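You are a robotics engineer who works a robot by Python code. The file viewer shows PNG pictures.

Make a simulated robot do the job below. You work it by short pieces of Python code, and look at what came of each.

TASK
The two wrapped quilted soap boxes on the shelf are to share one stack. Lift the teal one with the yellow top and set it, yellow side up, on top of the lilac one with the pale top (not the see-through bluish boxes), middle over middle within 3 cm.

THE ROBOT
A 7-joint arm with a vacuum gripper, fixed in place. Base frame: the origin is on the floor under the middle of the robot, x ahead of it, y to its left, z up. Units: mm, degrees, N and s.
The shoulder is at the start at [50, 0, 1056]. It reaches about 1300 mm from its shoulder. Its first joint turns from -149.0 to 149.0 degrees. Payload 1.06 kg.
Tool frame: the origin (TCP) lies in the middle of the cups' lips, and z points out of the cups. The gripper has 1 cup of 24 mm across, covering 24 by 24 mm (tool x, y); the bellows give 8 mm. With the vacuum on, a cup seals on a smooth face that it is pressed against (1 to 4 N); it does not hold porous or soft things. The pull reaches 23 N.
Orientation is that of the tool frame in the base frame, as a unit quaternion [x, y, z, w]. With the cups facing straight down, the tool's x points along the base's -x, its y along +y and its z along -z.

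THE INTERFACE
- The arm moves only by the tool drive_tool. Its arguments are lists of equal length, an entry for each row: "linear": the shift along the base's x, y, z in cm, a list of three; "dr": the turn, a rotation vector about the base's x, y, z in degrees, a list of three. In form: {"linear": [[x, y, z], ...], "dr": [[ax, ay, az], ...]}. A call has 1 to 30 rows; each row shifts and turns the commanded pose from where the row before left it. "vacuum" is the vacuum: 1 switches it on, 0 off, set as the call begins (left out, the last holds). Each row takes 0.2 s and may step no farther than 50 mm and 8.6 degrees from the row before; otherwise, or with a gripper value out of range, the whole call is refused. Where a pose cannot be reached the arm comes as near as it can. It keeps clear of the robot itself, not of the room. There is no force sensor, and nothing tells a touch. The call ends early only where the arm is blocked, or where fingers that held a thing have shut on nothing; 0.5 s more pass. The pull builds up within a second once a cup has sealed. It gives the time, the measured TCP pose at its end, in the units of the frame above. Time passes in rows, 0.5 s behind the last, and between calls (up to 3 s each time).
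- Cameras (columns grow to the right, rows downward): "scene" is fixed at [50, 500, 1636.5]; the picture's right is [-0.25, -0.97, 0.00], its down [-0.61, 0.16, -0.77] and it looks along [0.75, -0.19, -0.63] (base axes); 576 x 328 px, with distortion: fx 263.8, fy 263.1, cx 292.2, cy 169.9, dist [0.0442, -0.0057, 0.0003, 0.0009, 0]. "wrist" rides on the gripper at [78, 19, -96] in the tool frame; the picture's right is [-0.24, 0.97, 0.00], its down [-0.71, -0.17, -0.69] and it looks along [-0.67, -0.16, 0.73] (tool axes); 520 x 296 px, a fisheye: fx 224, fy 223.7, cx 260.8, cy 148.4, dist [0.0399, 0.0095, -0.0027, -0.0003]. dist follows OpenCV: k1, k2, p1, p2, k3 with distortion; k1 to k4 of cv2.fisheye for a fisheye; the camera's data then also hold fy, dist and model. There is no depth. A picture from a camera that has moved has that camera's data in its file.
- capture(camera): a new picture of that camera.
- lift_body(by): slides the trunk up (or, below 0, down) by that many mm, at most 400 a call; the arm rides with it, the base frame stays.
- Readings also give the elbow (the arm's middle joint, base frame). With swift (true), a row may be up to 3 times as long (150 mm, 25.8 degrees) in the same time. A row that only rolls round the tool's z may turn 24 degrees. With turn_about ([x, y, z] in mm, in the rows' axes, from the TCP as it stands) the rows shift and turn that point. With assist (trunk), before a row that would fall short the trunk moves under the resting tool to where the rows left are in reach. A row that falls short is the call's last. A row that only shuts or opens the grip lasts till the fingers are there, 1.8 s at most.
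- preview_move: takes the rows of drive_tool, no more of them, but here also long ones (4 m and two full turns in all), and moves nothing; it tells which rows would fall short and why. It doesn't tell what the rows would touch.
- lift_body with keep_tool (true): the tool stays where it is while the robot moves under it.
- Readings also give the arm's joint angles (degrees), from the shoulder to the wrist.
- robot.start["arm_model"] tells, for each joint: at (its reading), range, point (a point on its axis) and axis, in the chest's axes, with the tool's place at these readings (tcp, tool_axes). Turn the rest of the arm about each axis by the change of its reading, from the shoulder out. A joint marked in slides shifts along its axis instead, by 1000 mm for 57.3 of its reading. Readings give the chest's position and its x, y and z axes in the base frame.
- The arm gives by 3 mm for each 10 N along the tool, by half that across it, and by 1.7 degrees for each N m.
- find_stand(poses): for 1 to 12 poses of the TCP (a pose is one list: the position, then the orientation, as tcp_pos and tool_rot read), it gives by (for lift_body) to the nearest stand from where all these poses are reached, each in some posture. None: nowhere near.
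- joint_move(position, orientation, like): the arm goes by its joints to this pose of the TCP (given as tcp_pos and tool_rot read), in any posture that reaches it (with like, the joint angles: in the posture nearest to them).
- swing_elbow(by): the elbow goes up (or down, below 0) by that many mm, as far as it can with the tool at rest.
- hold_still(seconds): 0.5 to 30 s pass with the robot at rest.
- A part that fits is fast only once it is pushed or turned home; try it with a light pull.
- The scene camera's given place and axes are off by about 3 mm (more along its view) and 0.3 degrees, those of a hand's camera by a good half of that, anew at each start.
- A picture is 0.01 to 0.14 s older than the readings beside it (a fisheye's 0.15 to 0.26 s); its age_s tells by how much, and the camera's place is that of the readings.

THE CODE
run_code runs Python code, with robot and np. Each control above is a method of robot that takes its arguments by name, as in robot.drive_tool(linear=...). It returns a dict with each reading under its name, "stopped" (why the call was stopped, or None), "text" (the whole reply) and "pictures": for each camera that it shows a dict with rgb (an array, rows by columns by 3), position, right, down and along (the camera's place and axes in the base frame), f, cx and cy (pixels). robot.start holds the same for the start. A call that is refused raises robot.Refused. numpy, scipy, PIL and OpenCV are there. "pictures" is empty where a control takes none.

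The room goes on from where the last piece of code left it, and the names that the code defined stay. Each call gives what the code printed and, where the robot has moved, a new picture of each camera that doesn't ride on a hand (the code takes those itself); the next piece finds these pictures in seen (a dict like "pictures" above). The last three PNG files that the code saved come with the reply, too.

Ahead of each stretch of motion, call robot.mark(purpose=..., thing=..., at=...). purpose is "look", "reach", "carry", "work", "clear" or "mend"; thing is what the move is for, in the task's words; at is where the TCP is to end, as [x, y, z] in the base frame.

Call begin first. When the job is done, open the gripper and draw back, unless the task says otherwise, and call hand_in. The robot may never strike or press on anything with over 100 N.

Request:
begin()

```text
The code runs in /workdir/runs/start0.
time_s: 0.0
tcp_pos: [673.4, 194.8, 1173.1]
tool_rot: [0.0, 1.0, 0.001, 0.001]
joint angles: [-17.4, 115.4, 6.9, 6.9, 0.0, -115.2, 17.4]
elbow: [588.2, 166.6, 1324.5]
trunk travel left (down, up): [-551.0, 159.0]
chest position: [0.2, 0.2, 1056.2]
chest axes: [[1.0, -0.0002, 0.0], [0.0002, 1.0, -0.0001], [0.0, 0.0001, 1.0]]
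at 0 s; pictures: scene
```

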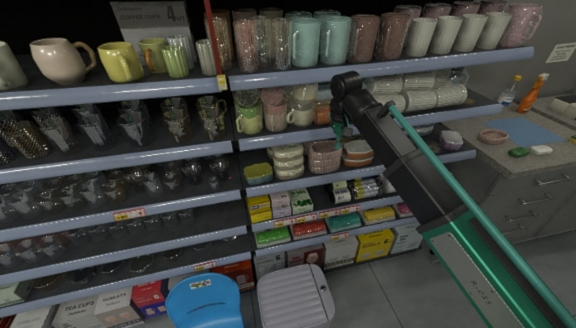

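```python
from PIL import Image
import cv2
print({k:v for k,v in robot.start.items() if k not in('pictures',)})
s=robot.capture(camera='scene'); w=robot.capture(camera='wrist')
S=s['pictures']['scene']; W=w['pictures']['wrist']
for P in (S,W): print({k:v for k,v in P.items() if k!='rgb'})
def sv(P,name,box=None,sc=3):
    im=Image.fromarray(np.asarray(P['rgb'] if isinstance(P,dict) else P).astype(np.uint8))
    if box: im=im.crop(box)
    im.resize((int(im.width*sc),int(im.height*sc)),Image.BICUBIC).save(name)
sv(S,'s.png'); sv(W,'w.png'); sv(S,'s2.png',(220,110,500,270),6)
```

```text
{'stopped': None, 'text': 'time_s: 0.0\ntcp_pos: [673.4, 194.8, 1173.1]\ntool_rot: [0.0, 1.0, 0.001, 0.001]\njoint angles: [-17.4, 115.4, 6.9, 6.9, 0.0, -115.2, 17.4]\nelbow: [588.2, 166.6, 1324.5]\ntrunk travel left (down, up): [-551.0, 159.0]\nchest position: [0.2, 0.2, 1056.2]\nchest axes: [[1.0, -0.0002, 0.0], [0.0002, 1.0, -0.0001], [0.0, 0.0001, 1.0]]', 'time_s': 0.0, 'tcp_pos': [673.4, 194.8, 1173.1], 'tool_rot': [0.0, 1.0, 0.001, 0.001], 'joint angles': [-17.4, 115.4, 6.9, 6.9, 0.0, -115.2, 17.4], 'elbow': [588.2, 166.6, 1324.5], 'trunk travel left (down, up)': [-551.0, 159.0], 'chest position': [0.2, 0.2, 1056.2], 'chest axes': [[1.0, -0.0002, 0.0], [0.0002, 1.0, -0.0001], [0.0, 0.0001, 1.0]], 'arm_model': {'at': [-17.35, 115.36, 6.93, 6.93, 0.0, -115.17, 17.36], 'range': [[-147.0, 147.0], [38.0, 138.0], [0.0, 18.0], [0.0, 18.0], [-164.0, 164.0], [-115.0, 115.0], [-172.0, 172.0]], 'point': [[50.0, -0.1, -129.9], [50.0, -0.1, 0.1], [464.8, 129.5, 206.1], [586.4, 167.5, 266.5], [586.4, 167.5, 266.5], [672.7, 194.4, 309.3], [672.9, 194.5, 244.3]], 'axis': [[0.0, 0.0001, -1.0], [0.2982, -0.9545, -0.0001], [0.8625, 0.2694, 0.4284], [0.8625, 0.2694, 0.4284], [0.8625, 0.2694, 0.4284], [0.2982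, -0.9545, 0.0], [0.0033, 0.0011, -1.0]], 'slides': [False, False, True, True, False, False, False], 'tcp': [673.3, 194.6, 116.3], 'tool_axes': [[-1.0, 0.0002, -0.0033], [0.0002, 1.0, 0.0011], [0.0033, 0.0011, -1.0]]}}
{'position': array([  50. ,  500. , 1636.5]), 'right': array([-0.2493, -0.9684,  0.    ]), 'down': array([-0.6133,  0.1579, -0.7739]), 'along': array([ 0.7495, -0.1929, -0.6333]), 'f': 263.8, 'cx': 292.2, 'cy': 169.9, 'fy': 263.1, 'dist': array([ 0.0442, -0.0057,  0.0003,  0.0009,  0.    ]), 'model': 'radial', 'age_s': 0.022}
{'position': array([ 595.7,  213.6, 1267. ]), 'right': array([0.2355, 0.9719, 0.0016]), 'down': array([ 0.7061, -0.1721,  0.6869]), 'along': array([ 0.6679, -0.1606, -0.7268]), 'f': 224.0, 'cx': 260.8, 'cy': 148.4, 'fy': 223.7, 'dist': array([ 0.0399,  0.0095, -0.0027, -0.0003]), 'model': 'fisheye', 'age_s': 0.24}
at 0 s; pictures: s.png, w.png, s2.png
```

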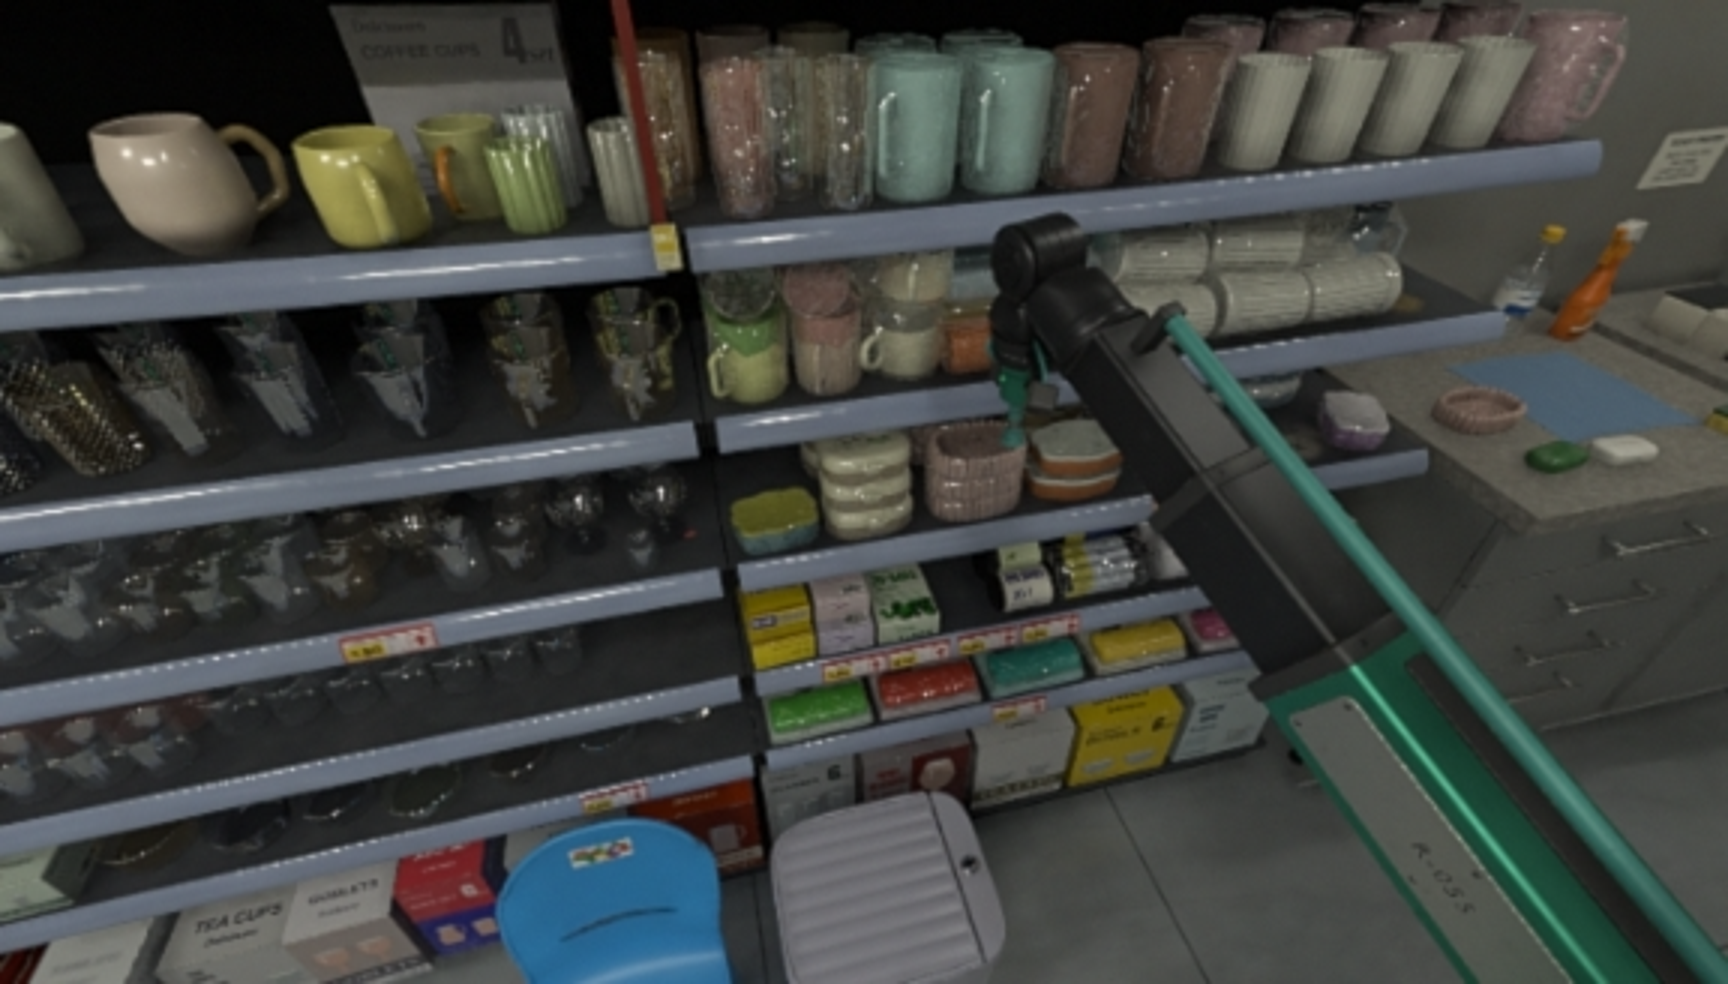

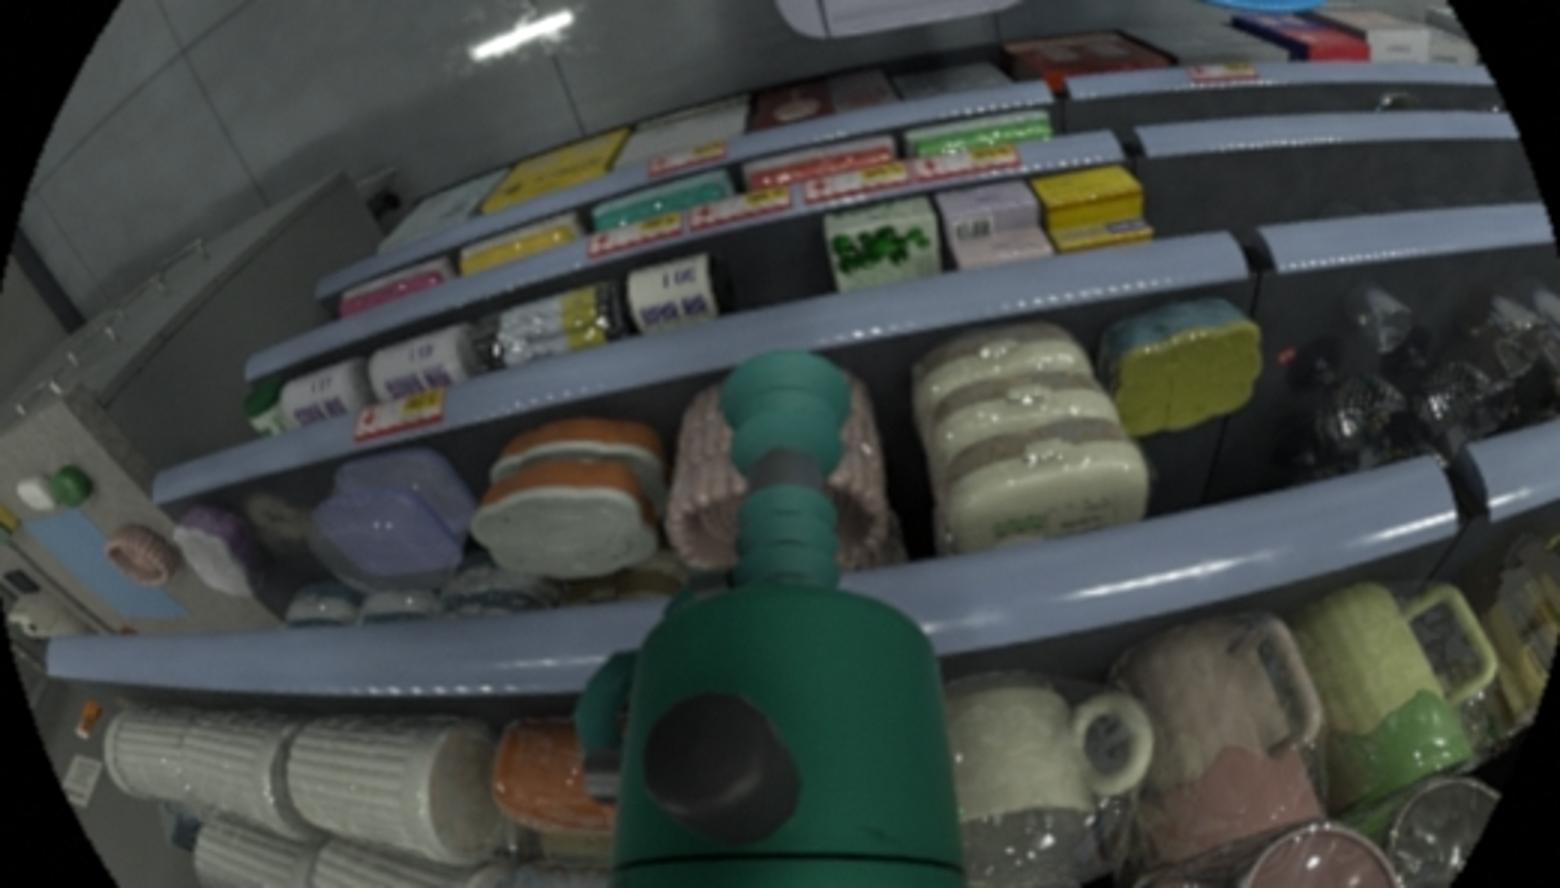

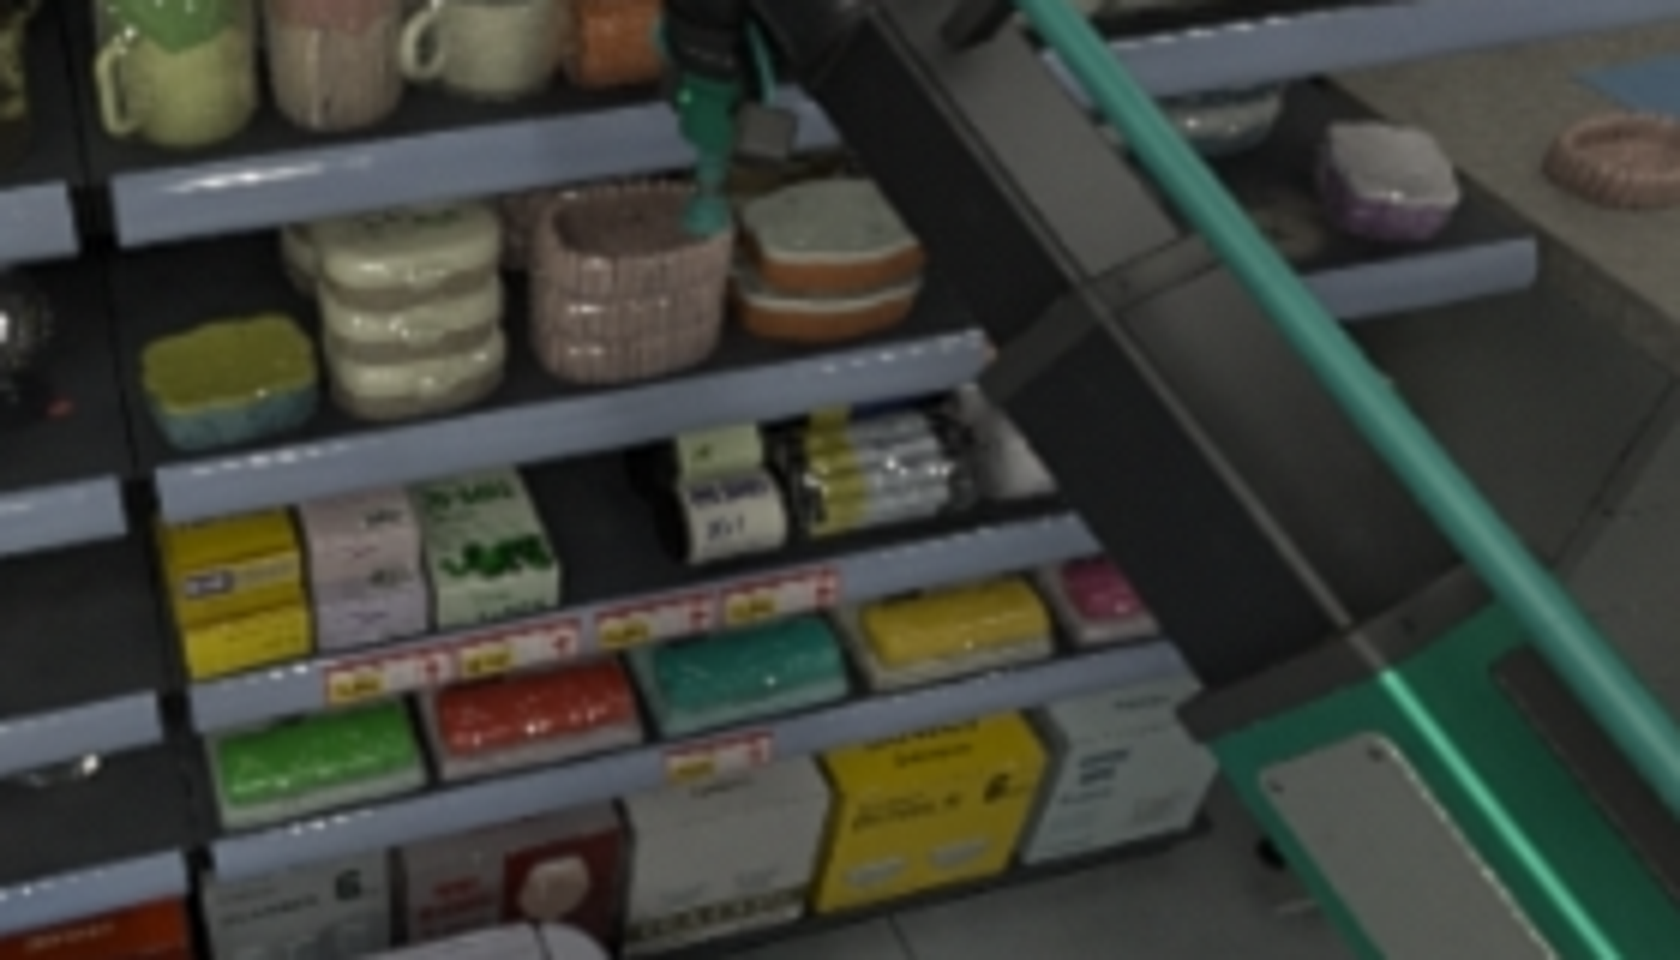

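```python
from scipy.spatial.transform import Rotation as R
from PIL import ImageDraw
def cap(cam,n=8):
    ps=[robot.capture(camera=cam)['pictures'][cam] for _ in range(n)]
    P=dict(ps[-1]); P['rgb']=np.mean([p['rgb'].astype(float) for p in ps],0); return P
def KD(P): return np.array([[P['f'],0,P['cx']],[0,P['fy'],P['cy']],[0,0,1.]]),np.array(P['dist'],float)
def RC(P): return np.array([P['right'],P['down'],P['along']],float).T
def ray(P,uv):
    K,D=KD(P); p=np.array(uv,float).reshape(1,1,2)
    n=(cv2.fisheye.undistortPoints(p,K,D) if P['model']=='fisheye' else cv2.undistortPoints(p,K,D)).ravel()
    d=RC(P)@np.array([n[0],n[1],1]); return d/np.linalg.norm(d)
def proj(P,X):
    X=np.atleast_2d(np.array(X,float)); c=(X-P['position'])@RC(P); K,D=KD(P)
    if P['model']=='fisheye':
        r=np.hypot(c[:,0],c[:,1]); t=np.arctan2(r,c[:,2]); td=t*(1+D[0]*t**2+D[1]*t**4+D[2]*t**6+D[3]*t**8)
        return np.c_[K[0,0]*td*c[:,0]/r+K[0,2],K[1,1]*td*c[:,1]/r+K[1,2]]
    return cv2.projectPoints(c,np.zeros(3),np.zeros(3),K,D)[0].reshape(-1,2)
def tri(*obs):
    A=np.zeros((3,3));b=np.zeros(3)
    for P,uv in obs:
        d=ray(P,uv);M=np.eye(3)-np.outer(d,d);A+=M;b+=M@P['position']
    X=np.linalg.solve(A,b); return X.round(1),[np.round(proj(P,X)[0]-uv,1) for P,uv in obs]
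def hit(P,uv,ax,val):
    d=ray(P,uv); t=(val-P['position'][ax])/d[ax]; return (P['position']+t*d).round(1)
def zoom(P,name,box,sc=10,gain=1.5,step=10,pts=None):
    a=np.clip(255*(np.clip(P['rgb']*gain/255,0,1))**0.85,0,255).astype(np.uint8)
    im=Image.fromarray(a).crop(box); im=im.resize((int(im.width*sc),int(im.height*sc)),Image.BICUBIC); d=ImageDraw.Draw(im)
    for u in range((box[0]//step+1)*step,box[2],step):
        x=(u-box[0]+.5)*sc; d.line([x,0,x,10],fill='yellow'); d.text((x+2,10),str(u),fill='yellow')
        for v in range((box[1]//step+1)*step,box[3],step):
            y=(v-box[1]+.5)*sc; d.ellipse([x-1,y-1,x+1,y+1],fill='red')
    for v in range((box[1]//step+1)*step,box[3],step):
        y=(v-box[1]+.5)*sc; d.line([0,y,10,y],fill='yellow'); d.text((12,y-5),str(v),fill='yellow')
    if pts is not None:
        for u,v in proj(P,pts):
            x=(u-box[0]+.5)*sc;y=(v-box[1]+.5)*sc; d.ellipse([x-2,y-2,x+2,y+2],fill='cyan')
    if name: im.save(name)
    return im
def side(name,*ims):
    o=Image.new('RGB',(sum(i.width for i in ims),max(i.height for i in ims)));x=0
    for i in ims:o.paste(i,(x,0));x+=i.width
    o.save(name)
S0=cap('scene');W0=cap('wrist')
side('a.png',zoom(S0,None,(225,125,300,205)),zoom(W0,None,(355,65,440,155)))
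side('b.png',zoom(S0,None,(425,95,510,175)),zoom(W0,None,(5,145,105,235),sc=9))
side('c.png',zoom(S0,None,(315,60,390,160),sc=9),zoom(W0,None,(430,125,520,215)))
```

```text
at 0 s; pictures: a.png, b.png, c.png
```

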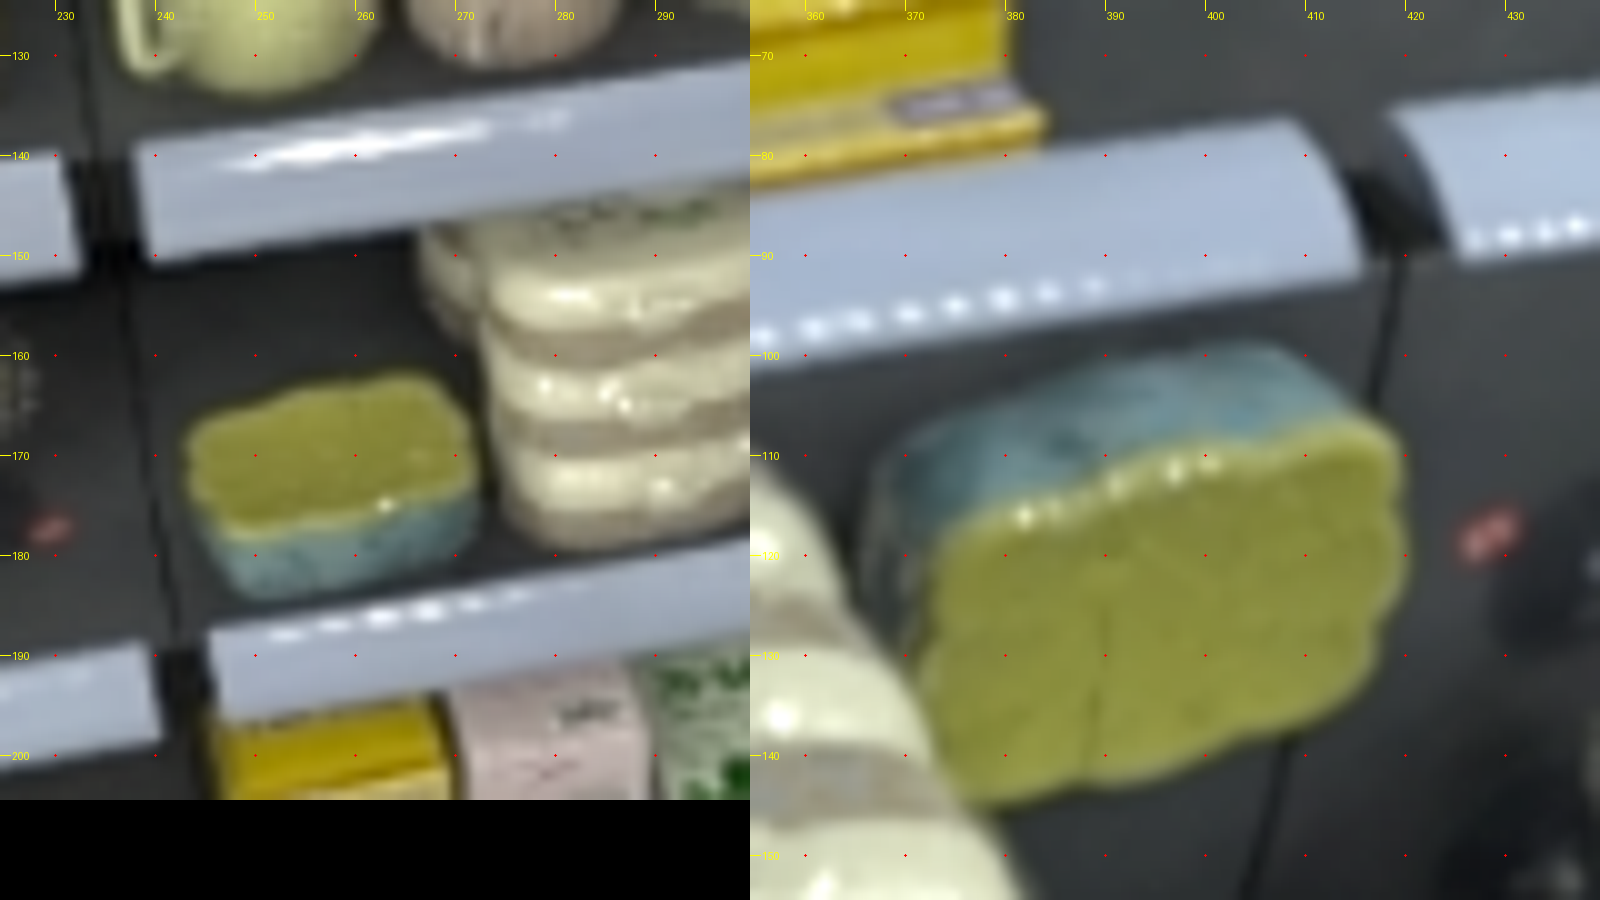

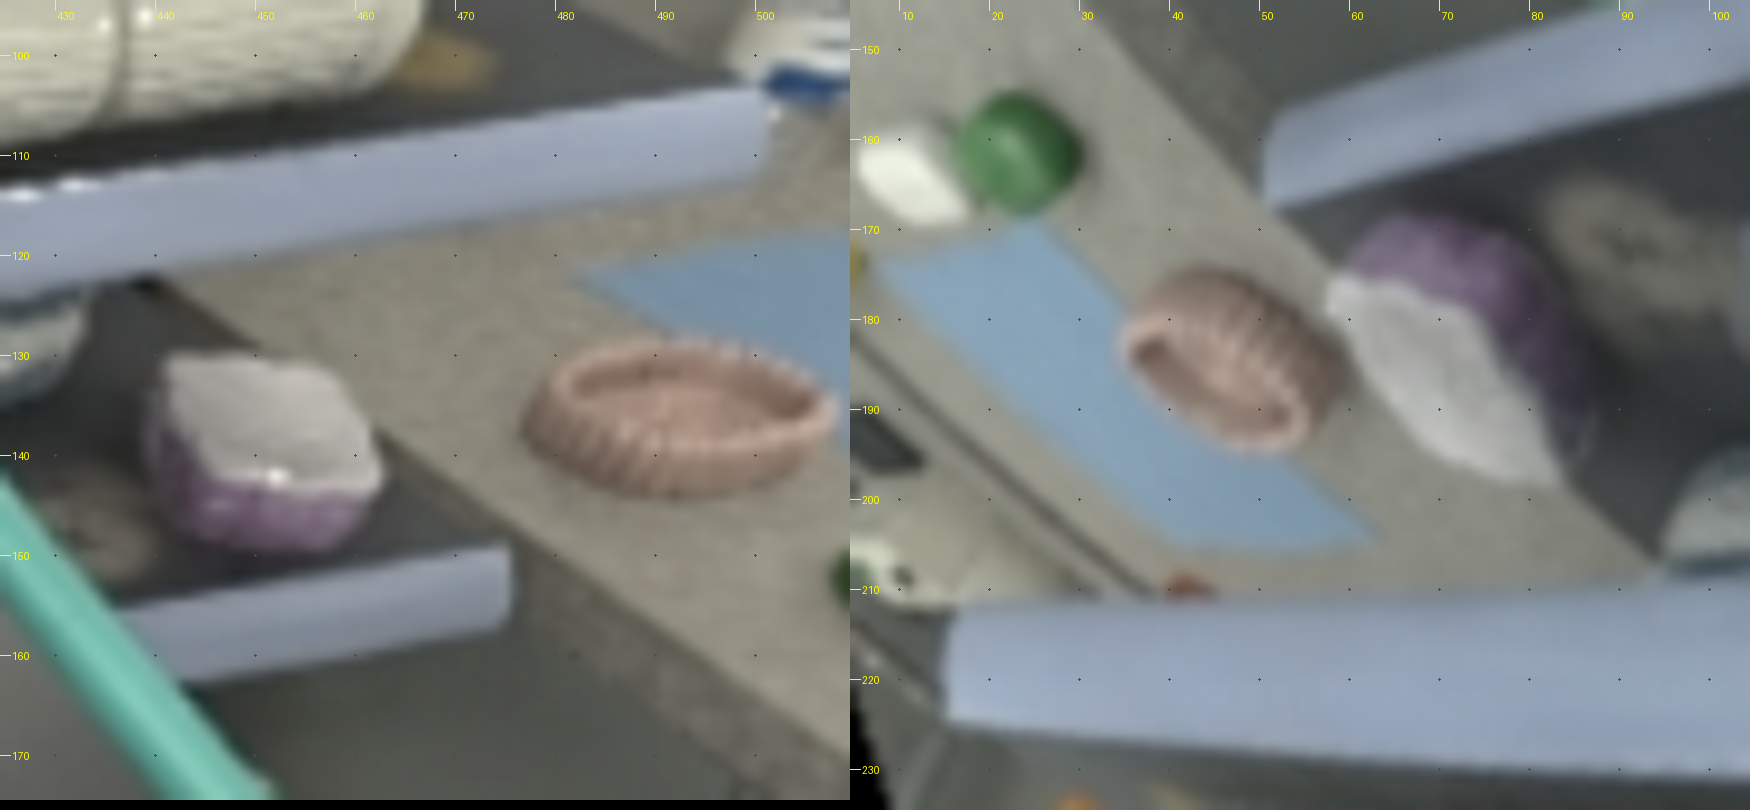

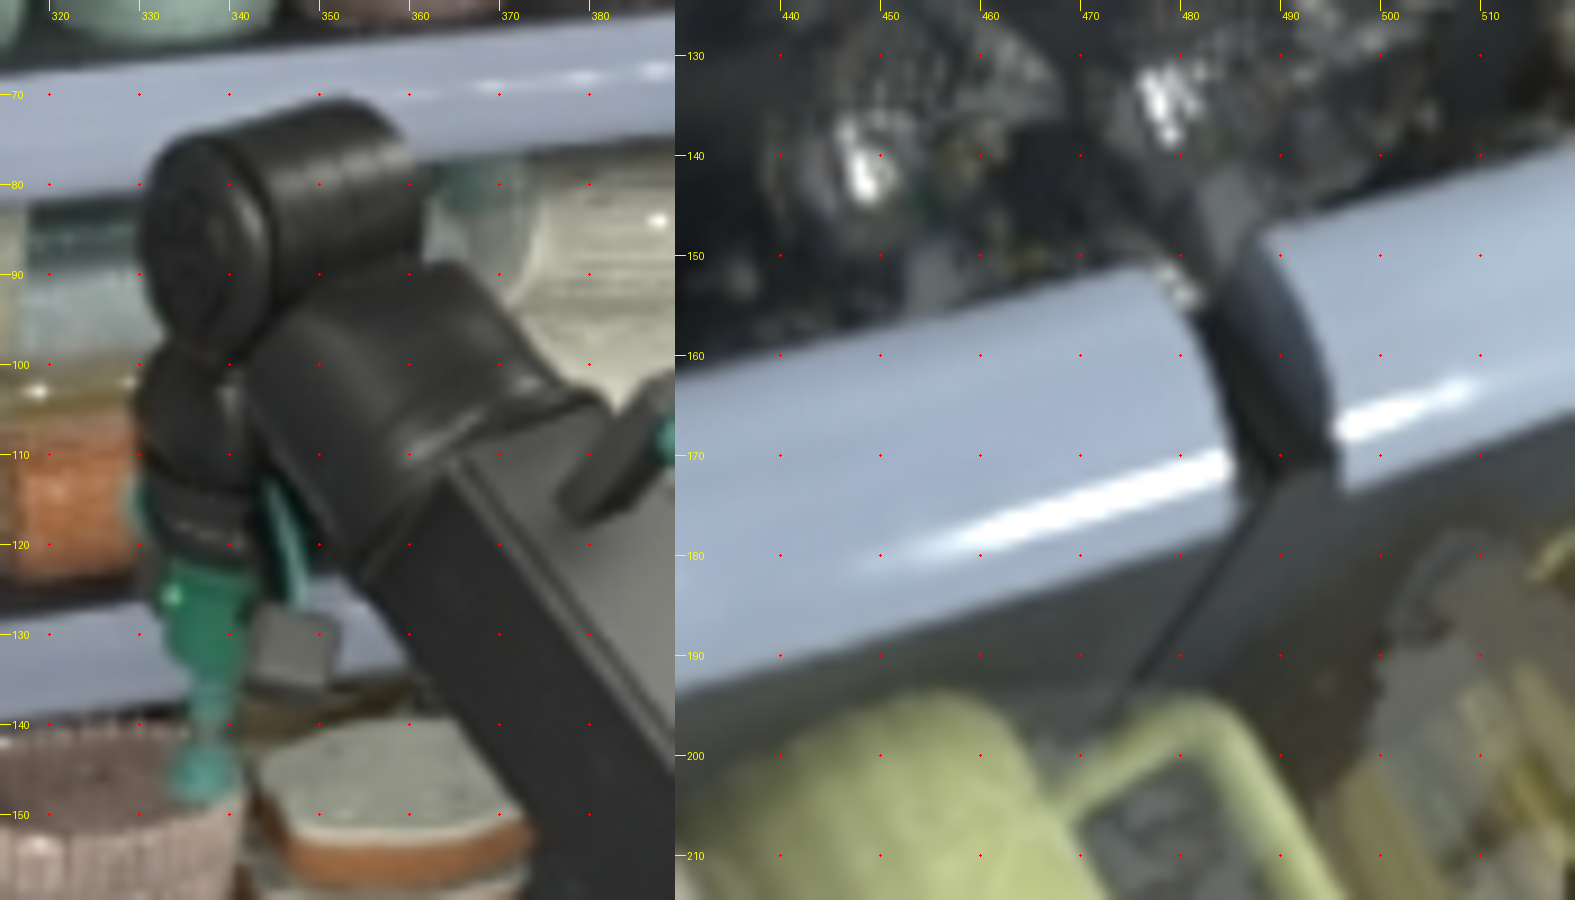

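```python
pairs={'low rail L top':((245.3,187.6),(415.8,92.2)),'low rail L bot':((246.5,196.7),(409,76.3)),
'low railL2 top':((239,188.7),(425.5,90.7)),'low railL2 bot':((240.7,198.2),(418,75.3)),
'up rail L top':((237.8,138.8),(486,176.5)),'up rail L bot':((239.5,151),(476.5,151)),
'up railL2 top':((230.3,139.5),(496.3,173.7)),'up railL2 bot':((232.6,152),(487.5,148)),
'reddot':((229.5,177.4),(428.3,118)),
'low rail R top':((475.3,148.7),(50.7,167.8)),'low rail R bot':((475,157),(52.5,157)),
'up rail R top':((501,103),(15,224.5)),'up rail R bot':((500.5,112.5),(16.5,212)),
'teal top':((257.4,170),(395,126)),'lilac top':((451.5,137),(70,187)),
'pinkdish':((493.5,134),(45,187)),'mat corner':((481,122),(64,204)),
'lilac FR':((462.3,143),(57.7,176)),'lilac BL':((441,130),(84,198.5)),'lilac FL':((445.5,142.5),(73,179)),'lilac BR':((457,131.5),(67,194.5))}
for k,(a,b) in pairs.items(): print(k,*tri((S0,a),(W0,b)))
print(proj(S0,[[673.4,194.8,1173.1],[672.7,194.4,1365.5]]),proj(W0,[673.4,194.8,1173.1]))
```

```text
low rail L top [854.7 488.1 900.5] [array([0.3, 0.5]), array([0.6, 1.1])]
low rail L bot [835.4 488.5 866.2] [array([0.5, 0.7]), array([0.9, 1.4])]
low railL2 top [854.2 513.4 900.7] [array([0.3, 0.6]), array([0.6, 1.1])]
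low railL2 bot [835.4 512.8 864.8] [array([0.3, 0.5]), array([0.7, 1. ])]
up rail L top [ 854.6  489.  1133.7] [array([0.1, 0.8]), array([0.3, 2. ])]
up rail L bot [ 839.   489.6 1094. ] [array([0.1, 0.4]), array([0.2, 1. ])]
up railL2 top [ 856.6  514.6 1133.6] [array([0.1, 0.8]), array([0.3, 1.9])]
up railL2 bot [ 837.4  513.7 1095. ] [array([0.1, 0.4]), array([0.2, 1. ])]
reddot [938.3 545.8 896.4] [array([0.3, 0.7]), array([0.6, 1.3])]
low rail R top [ 860.3 -614.7  893.5] [array([-0.3,  0.9]), array([-0.3,  1.2])]
low rail R bot [ 841.2 -613.8  857.9] [array([-0.3,  0.9]), array([-0.4,  1.1])]
up rail R top [ 857.6 -614.9 1130.2] [array([0. , 0.7]), array([0.1, 1. ])]
up rail R bot [ 842.9 -619.8 1093.3] [array([-0. ,  0.6]), array([0. , 0.8])]
teal top [908.4 427.3 936.3] [array([0.4, 0.8]), array([0.8, 1.7])]
lilac top [ 924.4 -518.2  937.4] [array([-0.1,  0.7]), array([-0.2,  1. ])]
pinkdish [ 946.9 -800.8  894.1] [array([-0.2,  0.9]), array([-0.2,  1.1])]
mat corner [1113.7 -899.6  859.4] [array([-0.1,  1. ]), array([-0.1,  1.2])]
lilac FR [ 871.5 -534.5  932.8] [array([-0.2,  0.9]), array([-0.3,  1.2])]
lilac BL [ 992.  -513.2  937.2] [array([-0.1,  0.9]), array([-0.1,  1.3])]
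lilac FL [ 894.  -462.5  934.7] [array([-0.2,  0.7]), array([-0.2,  1. ])]
lilac BR [ 950.8 -566.9  945.3] [array([-0.1,  0.7]), array([-0.1,  0.9])]
[[337.40125144 146.77935127]
 [345.79906087  86.21686153]] [[260.57536248 136.7839666 ]]
at 0 s; pictures: none, as the robot has not moved
```

```python
def ortho(P,c,z,half=90,sc=4,gain=1.6):
    n=int(2*half*sc); i=(np.arange(n)+.5)/sc
    Y,X=np.meshgrid(c[1]+half-i,c[0]+half-i)
    uv=proj(P,np.c_[X.ravel(),Y.ravel(),np.full(X.size,z)]).astype(np.float32).reshape(n,n,2)
    a=cv2.remap(P['rgb'].astype(np.float32),uv[...,0],uv[...,1],cv2.INTER_CUBIC)
    im=Image.fromarray(np.clip(a*gain,0,255).astype(np.uint8)); d=ImageDraw.Draw(im)
    for x in range(int((c[0]-half)//20+1)*20,int(c[0]+half),20):
        py=(c[0]+half-x)*sc; d.text((2,py-5),str(x),fill='yellow')
        for y in range(int((c[1]-half)//20+1)*20,int(c[1]+half),20):
            px=(c[1]+half-y)*sc; d.ellipse([px-1,py-1,px+1,py+1],fill='red'); d.text((px-10,2),str(y),fill='yellow')
    return im
side('a.png',ortho(S0,(910,427),936),ortho(W0,(910,427),936))
side('b.png',ortho(S0,(924,-518),937),ortho(W0,(924,-518),937))
zoom(W0,'c.png',(40,90,440,215),sc=4,step=20)
```

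```text
at 0 s; pictures: a.png, b.png, c.png
```

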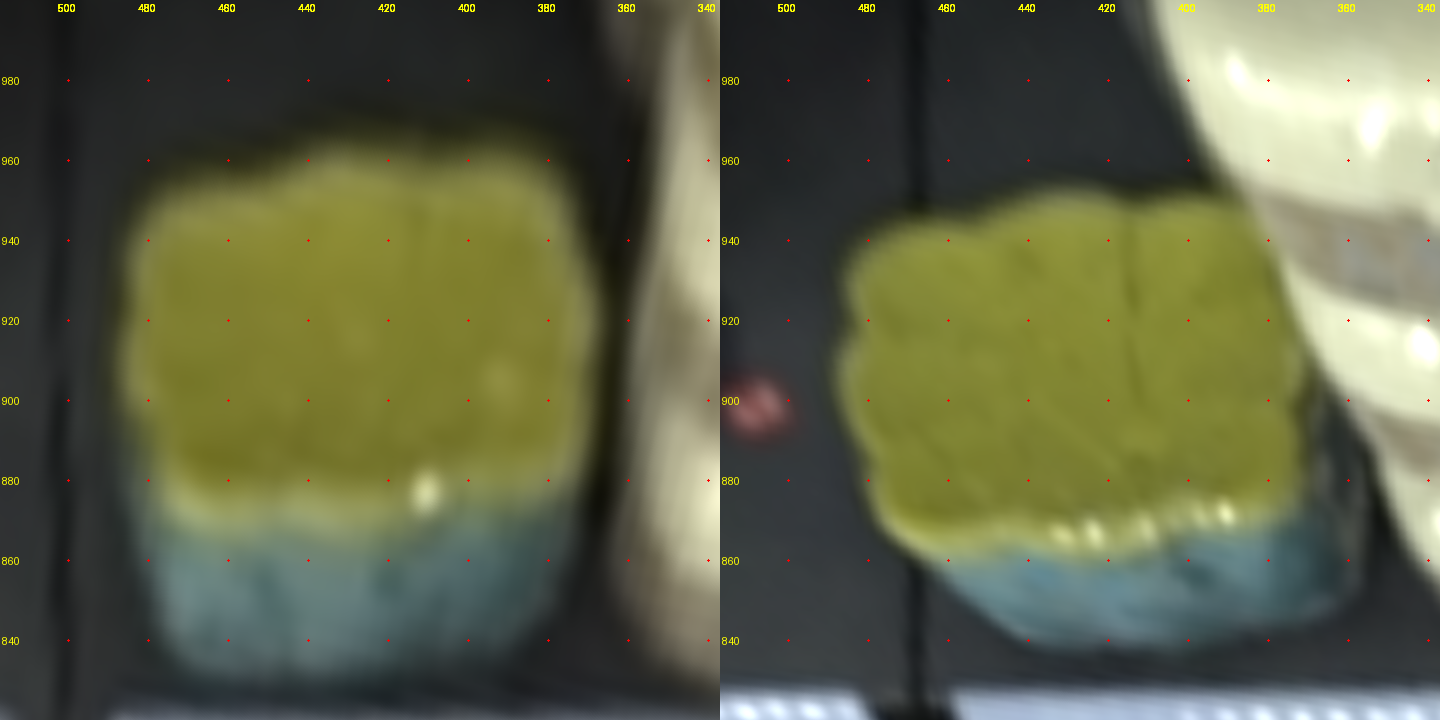

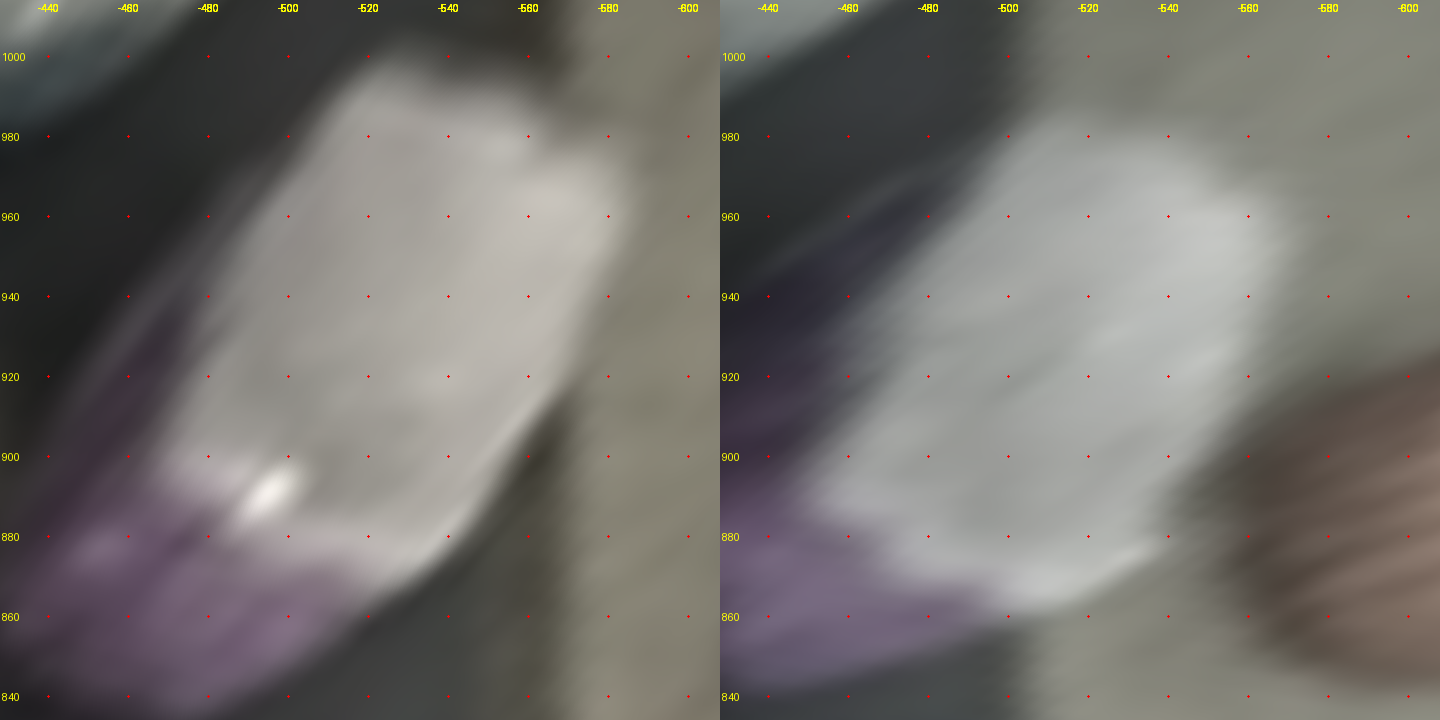

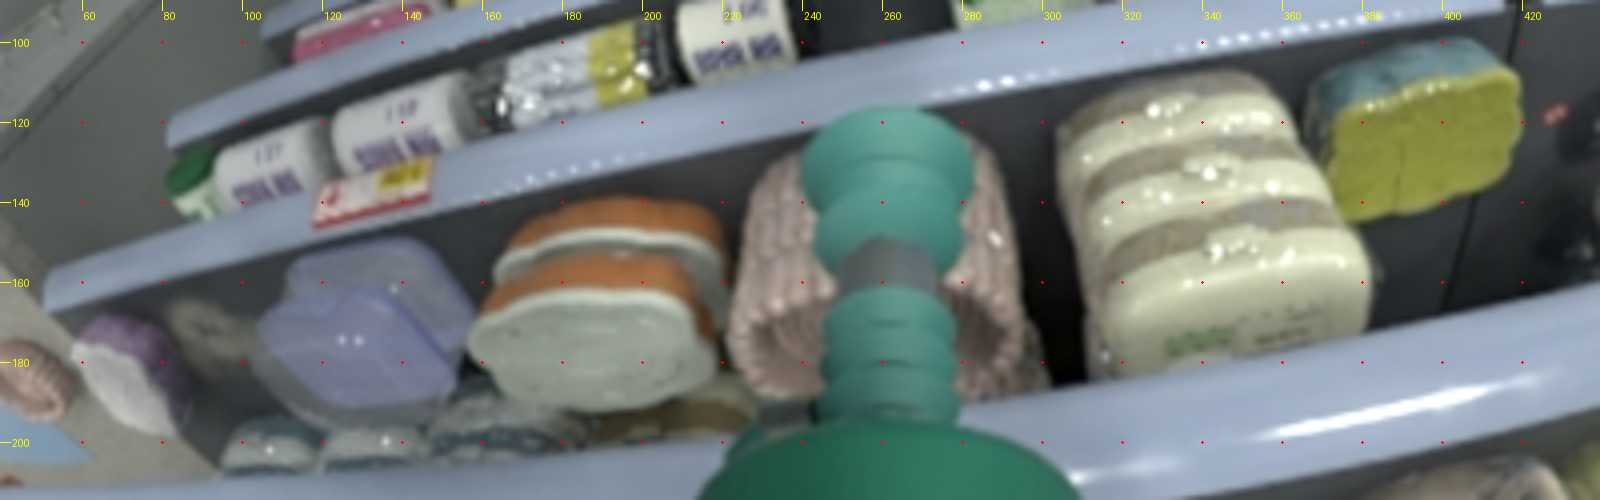

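```python
from scipy.optimize import least_squares
from scipy.spatial.transform import Slerp
AM=robot.start['arm_model']
def fk(q,cz):
    p=np.array(AM['tcp'],float); M=np.array(AM['tool_axes'],float).T
    for i in range(6,-1,-1):
        a=np.array(AM['axis'][i]);a/=np.linalg.norm(a);d=q[i]-AM['at'][i]
        if AM['slides'][i]: p=p+a*d*1000/57.3
        else:
            r=R.from_rotvec(a*np.radians(d)).as_matrix();o=np.array(AM['point'][i]);p=o+r@(p-o);M=r@M
    return p+[0.2,0.2,cz],M
def ik(p,Rt,q0,cz):
    ex=lambda x:[x[0],x[1],x[2],x[2],x[3],x[4],x[5]]
    def f(x):
        pp,M=fk(ex(x),cz);return np.r_[pp-p,200*(R.from_matrix(M)*Rt.inv()).as_rotvec()]
    return np.array(ex(least_squares(f,np.array(q0)[[0,1,2,4,5,6]]).x))
def ori(az,down,roll):
    # roll 0: camera under the tool
    base=R.from_matrix(np.array([[0,0,-1],[0,1,0],[1,0,0]],float).T)
    return R.from_euler('z',az,degrees=True)*R.from_euler('y',down,degrees=True)*base*R.from_euler('z',roll,degrees=True)
R0=R.from_quat(robot.start['tool_rot'])
for roll in (110,-130):
  for cz in (806,):
    wp=[((673,195,1173-1056+cz),R0),((800,417,925),ori(6,4,roll)),((866,424,918),ori(6,4,roll)),((745,410,960),ori(6,4,roll)),((740,0,975),ori(-8,4,roll)),((750,-430,980),ori(-25,4,roll)),((885,-497,960),ori(-25,4,roll))]
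    q=np.array(robot.start['joint angles']);print(roll,cz,'cam off',ori(6,4,roll).apply([78,19,-96]).round())
    for (a,Ra),(b,Rb) in zip(wp,wp[1:]):
        sl=Slerp([0,1],R.concatenate([Ra,Rb]));qs=[]
        for t in np.linspace(0,1,11)[1:]:
            q=ik(np.array(a)*(1-t)+np.array(b)*t,sl(t),q,cz);qs.append(q)
        print(b,q.round(),np.min(qs,0).round()[4:],np.max(qs,0).round()[4:])
print('bin',tri((S0,(312,264)),(W0,(276,12))))
```

```text
110 806 cam off [-99.  57.  51.]
(800, 417, 925) [-35. 101.   6.   6. -65. -33. 173.] [ -65. -107.   28.] [ 13. -30. 173.]
(866, 424, 918) [-33. 100.   8.   8. -64. -30. 173.] [-64. -33. 173.] [-64. -30. 173.]
(745, 410, 960) [-38. 105.   5.   5. -62. -37. 169.] [-64. -37. 169.] [-62. -31. 173.]
(740, 0, 975) [ -3. 110.   1.   1. -26. -26. 134.] [-60. -36. 134.] [-26. -26. 167.]
(750, -430, 980) [ 34. 107.   5.   5.  23. -22.  88.] [-20. -25.  88.] [ 23. -22. 129.]
(885, -497, 960) [ 32. 102.   9.   9.  24. -18.  86.] [ 23. -22.  86.] [ 24. -18.  88.]
-130 806 cam off [-85. -81.  42.]
(800, 417, 925) [-35. 101.   6.   6. -65. -33. -67.] [ -65. -112.  -67.] [-11. -33.   7.]
(866, 424, 918) [-33. 100.   8.   8. -64. -30. -67.] [-65. -33. -67.] [-64. -30. -67.]
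(745, 410, 960) [-38. 105.   5.   5. -62. -37. -71.] [-64. -37. -71.] [-62. -31. -67.]
(740, 0, 975) [  -3.  110.    1.    1.  -26.  -26. -106.] [ -60.  -36. -106.] [-26. -26. -73.]
(750, -430, 980) [  34.  107.    5.    5.   23.  -22. -152.] [ -20.  -25. -152.] [  23.  -22. -111.]
(885, -497, 960) [  32.  102.    9.    9.   24.  -18. -154.] [  23.  -22. -154.] [  24.  -18. -152.]
bin (array([731.6, 229.7, 436.9]), [array([-1.3, -0.5]), array([-1.9, -0.7])])
at 0 s; pictures: none, as the robot has not moved
```

```python
last=robot.start
def state(r):
    global last,cp,cR
    last=r; cp=np.array(r['tcp_pos'],float); cR=R.from_quat(r['tool_rot'])
def rows(ps,Rs):
    lin=[];dr=[];p=cp;Q=cR
    for a,b in zip(ps,Rs):
        lin.append(((np.array(a)-p)/10).round(4).tolist()); dr.append(np.degrees((b*Q.inv()).as_rotvec()).round(4).tolist()); p=np.array(a,float);Q=b
    return dict(linear=lin,dr=dr)
def ease(n):
    v=np.minimum(1,np.minimum(np.arange(n)+.7,n-np.arange(n)-.3)/2.5); return np.cumsum(v)/v.sum()
def line(p,Rt,n):
    sl=Slerp([0,1],R.concatenate([cR,Rt]));t=np.clip(ease(n),0,1)
    return rows([cp+(np.array(p)-cp)*k for k in t],[sl(k) for k in t])
pre=[812,418,921]
robot.mark(purpose='reach',thing='teal soap box with the yellow top',at=pre)
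state(robot.lift_body(by=-250)); print(last['text'])
mv=line(pre,ori(6,3,100),17)
pv=robot.preview_move(**mv); print(pv['text'])
```

```text
time_s: 3.5
tcp_pos: [673.3, 194.5, 922.5]
tool_rot: [0.0, 1.0, 0.0, 0.001]
joint angles: [-17.4, 115.2, 6.9, 6.9, 0.0, -115.1, 17.4]
elbow: [586.1, 166.8, 1075.5]
trunk travel left (down, up): [-301.0, 409.0]
chest position: [-0.1, 1.4, 807.6]
chest axes: [[1.0, 0.0, 0.0], [0.0, 1.0, -0.0001], [0.0, 0.0001, 1.0]]
every row is in reach
at 4 s; pictures: scene
```

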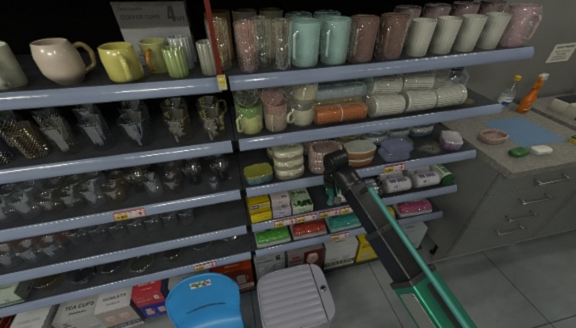

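```python
S1=cap('scene');W1=cap('wrist')
state(robot.drive_tool(**mv)); print(last['text'])
def cap(cam,n=6):
    robot.capture(camera=cam)
    ps=[robot.capture(camera=cam)['pictures'][cam] for _ in range(n)]
    P=dict(ps[-1]); P['rgb']=np.mean([p['rgb'].astype(float) for p in ps],0); return P
S2=cap('scene');W2=cap('wrist')
zoom(W1,'a.png',(0,0,520,296),sc=3,step=20)
zoom(W2,'b.png',(0,0,520,296),sc=3,step=20)
zoom(S2,'c.png',(220,110,500,270),sc=6,step=20)
```

```text
time_s: 7.5
tcp_pos: [812.6, 419.8, 921.5]
tool_rot: [0.53, 0.493, 0.552, 0.415]
joint angles: [-35.0, 100.0, 6.5, 6.5, -67.8, -31.5, 166.0]
elbow: [538.5, 341.6, 914.6]
joints allow a turn about the tool's z of: [0.0, -330.0]
trunk travel left (down, up): [-301.0, 409.0]
chest position: [-0.1, 1.4, 807.6]
chest axes: [[1.0, 0.0, 0.0], [0.0, 1.0, -0.0001], [0.0, 0.0001, 1.0]]
at 7 s; pictures: scene, a.png, b.png, c.png
```

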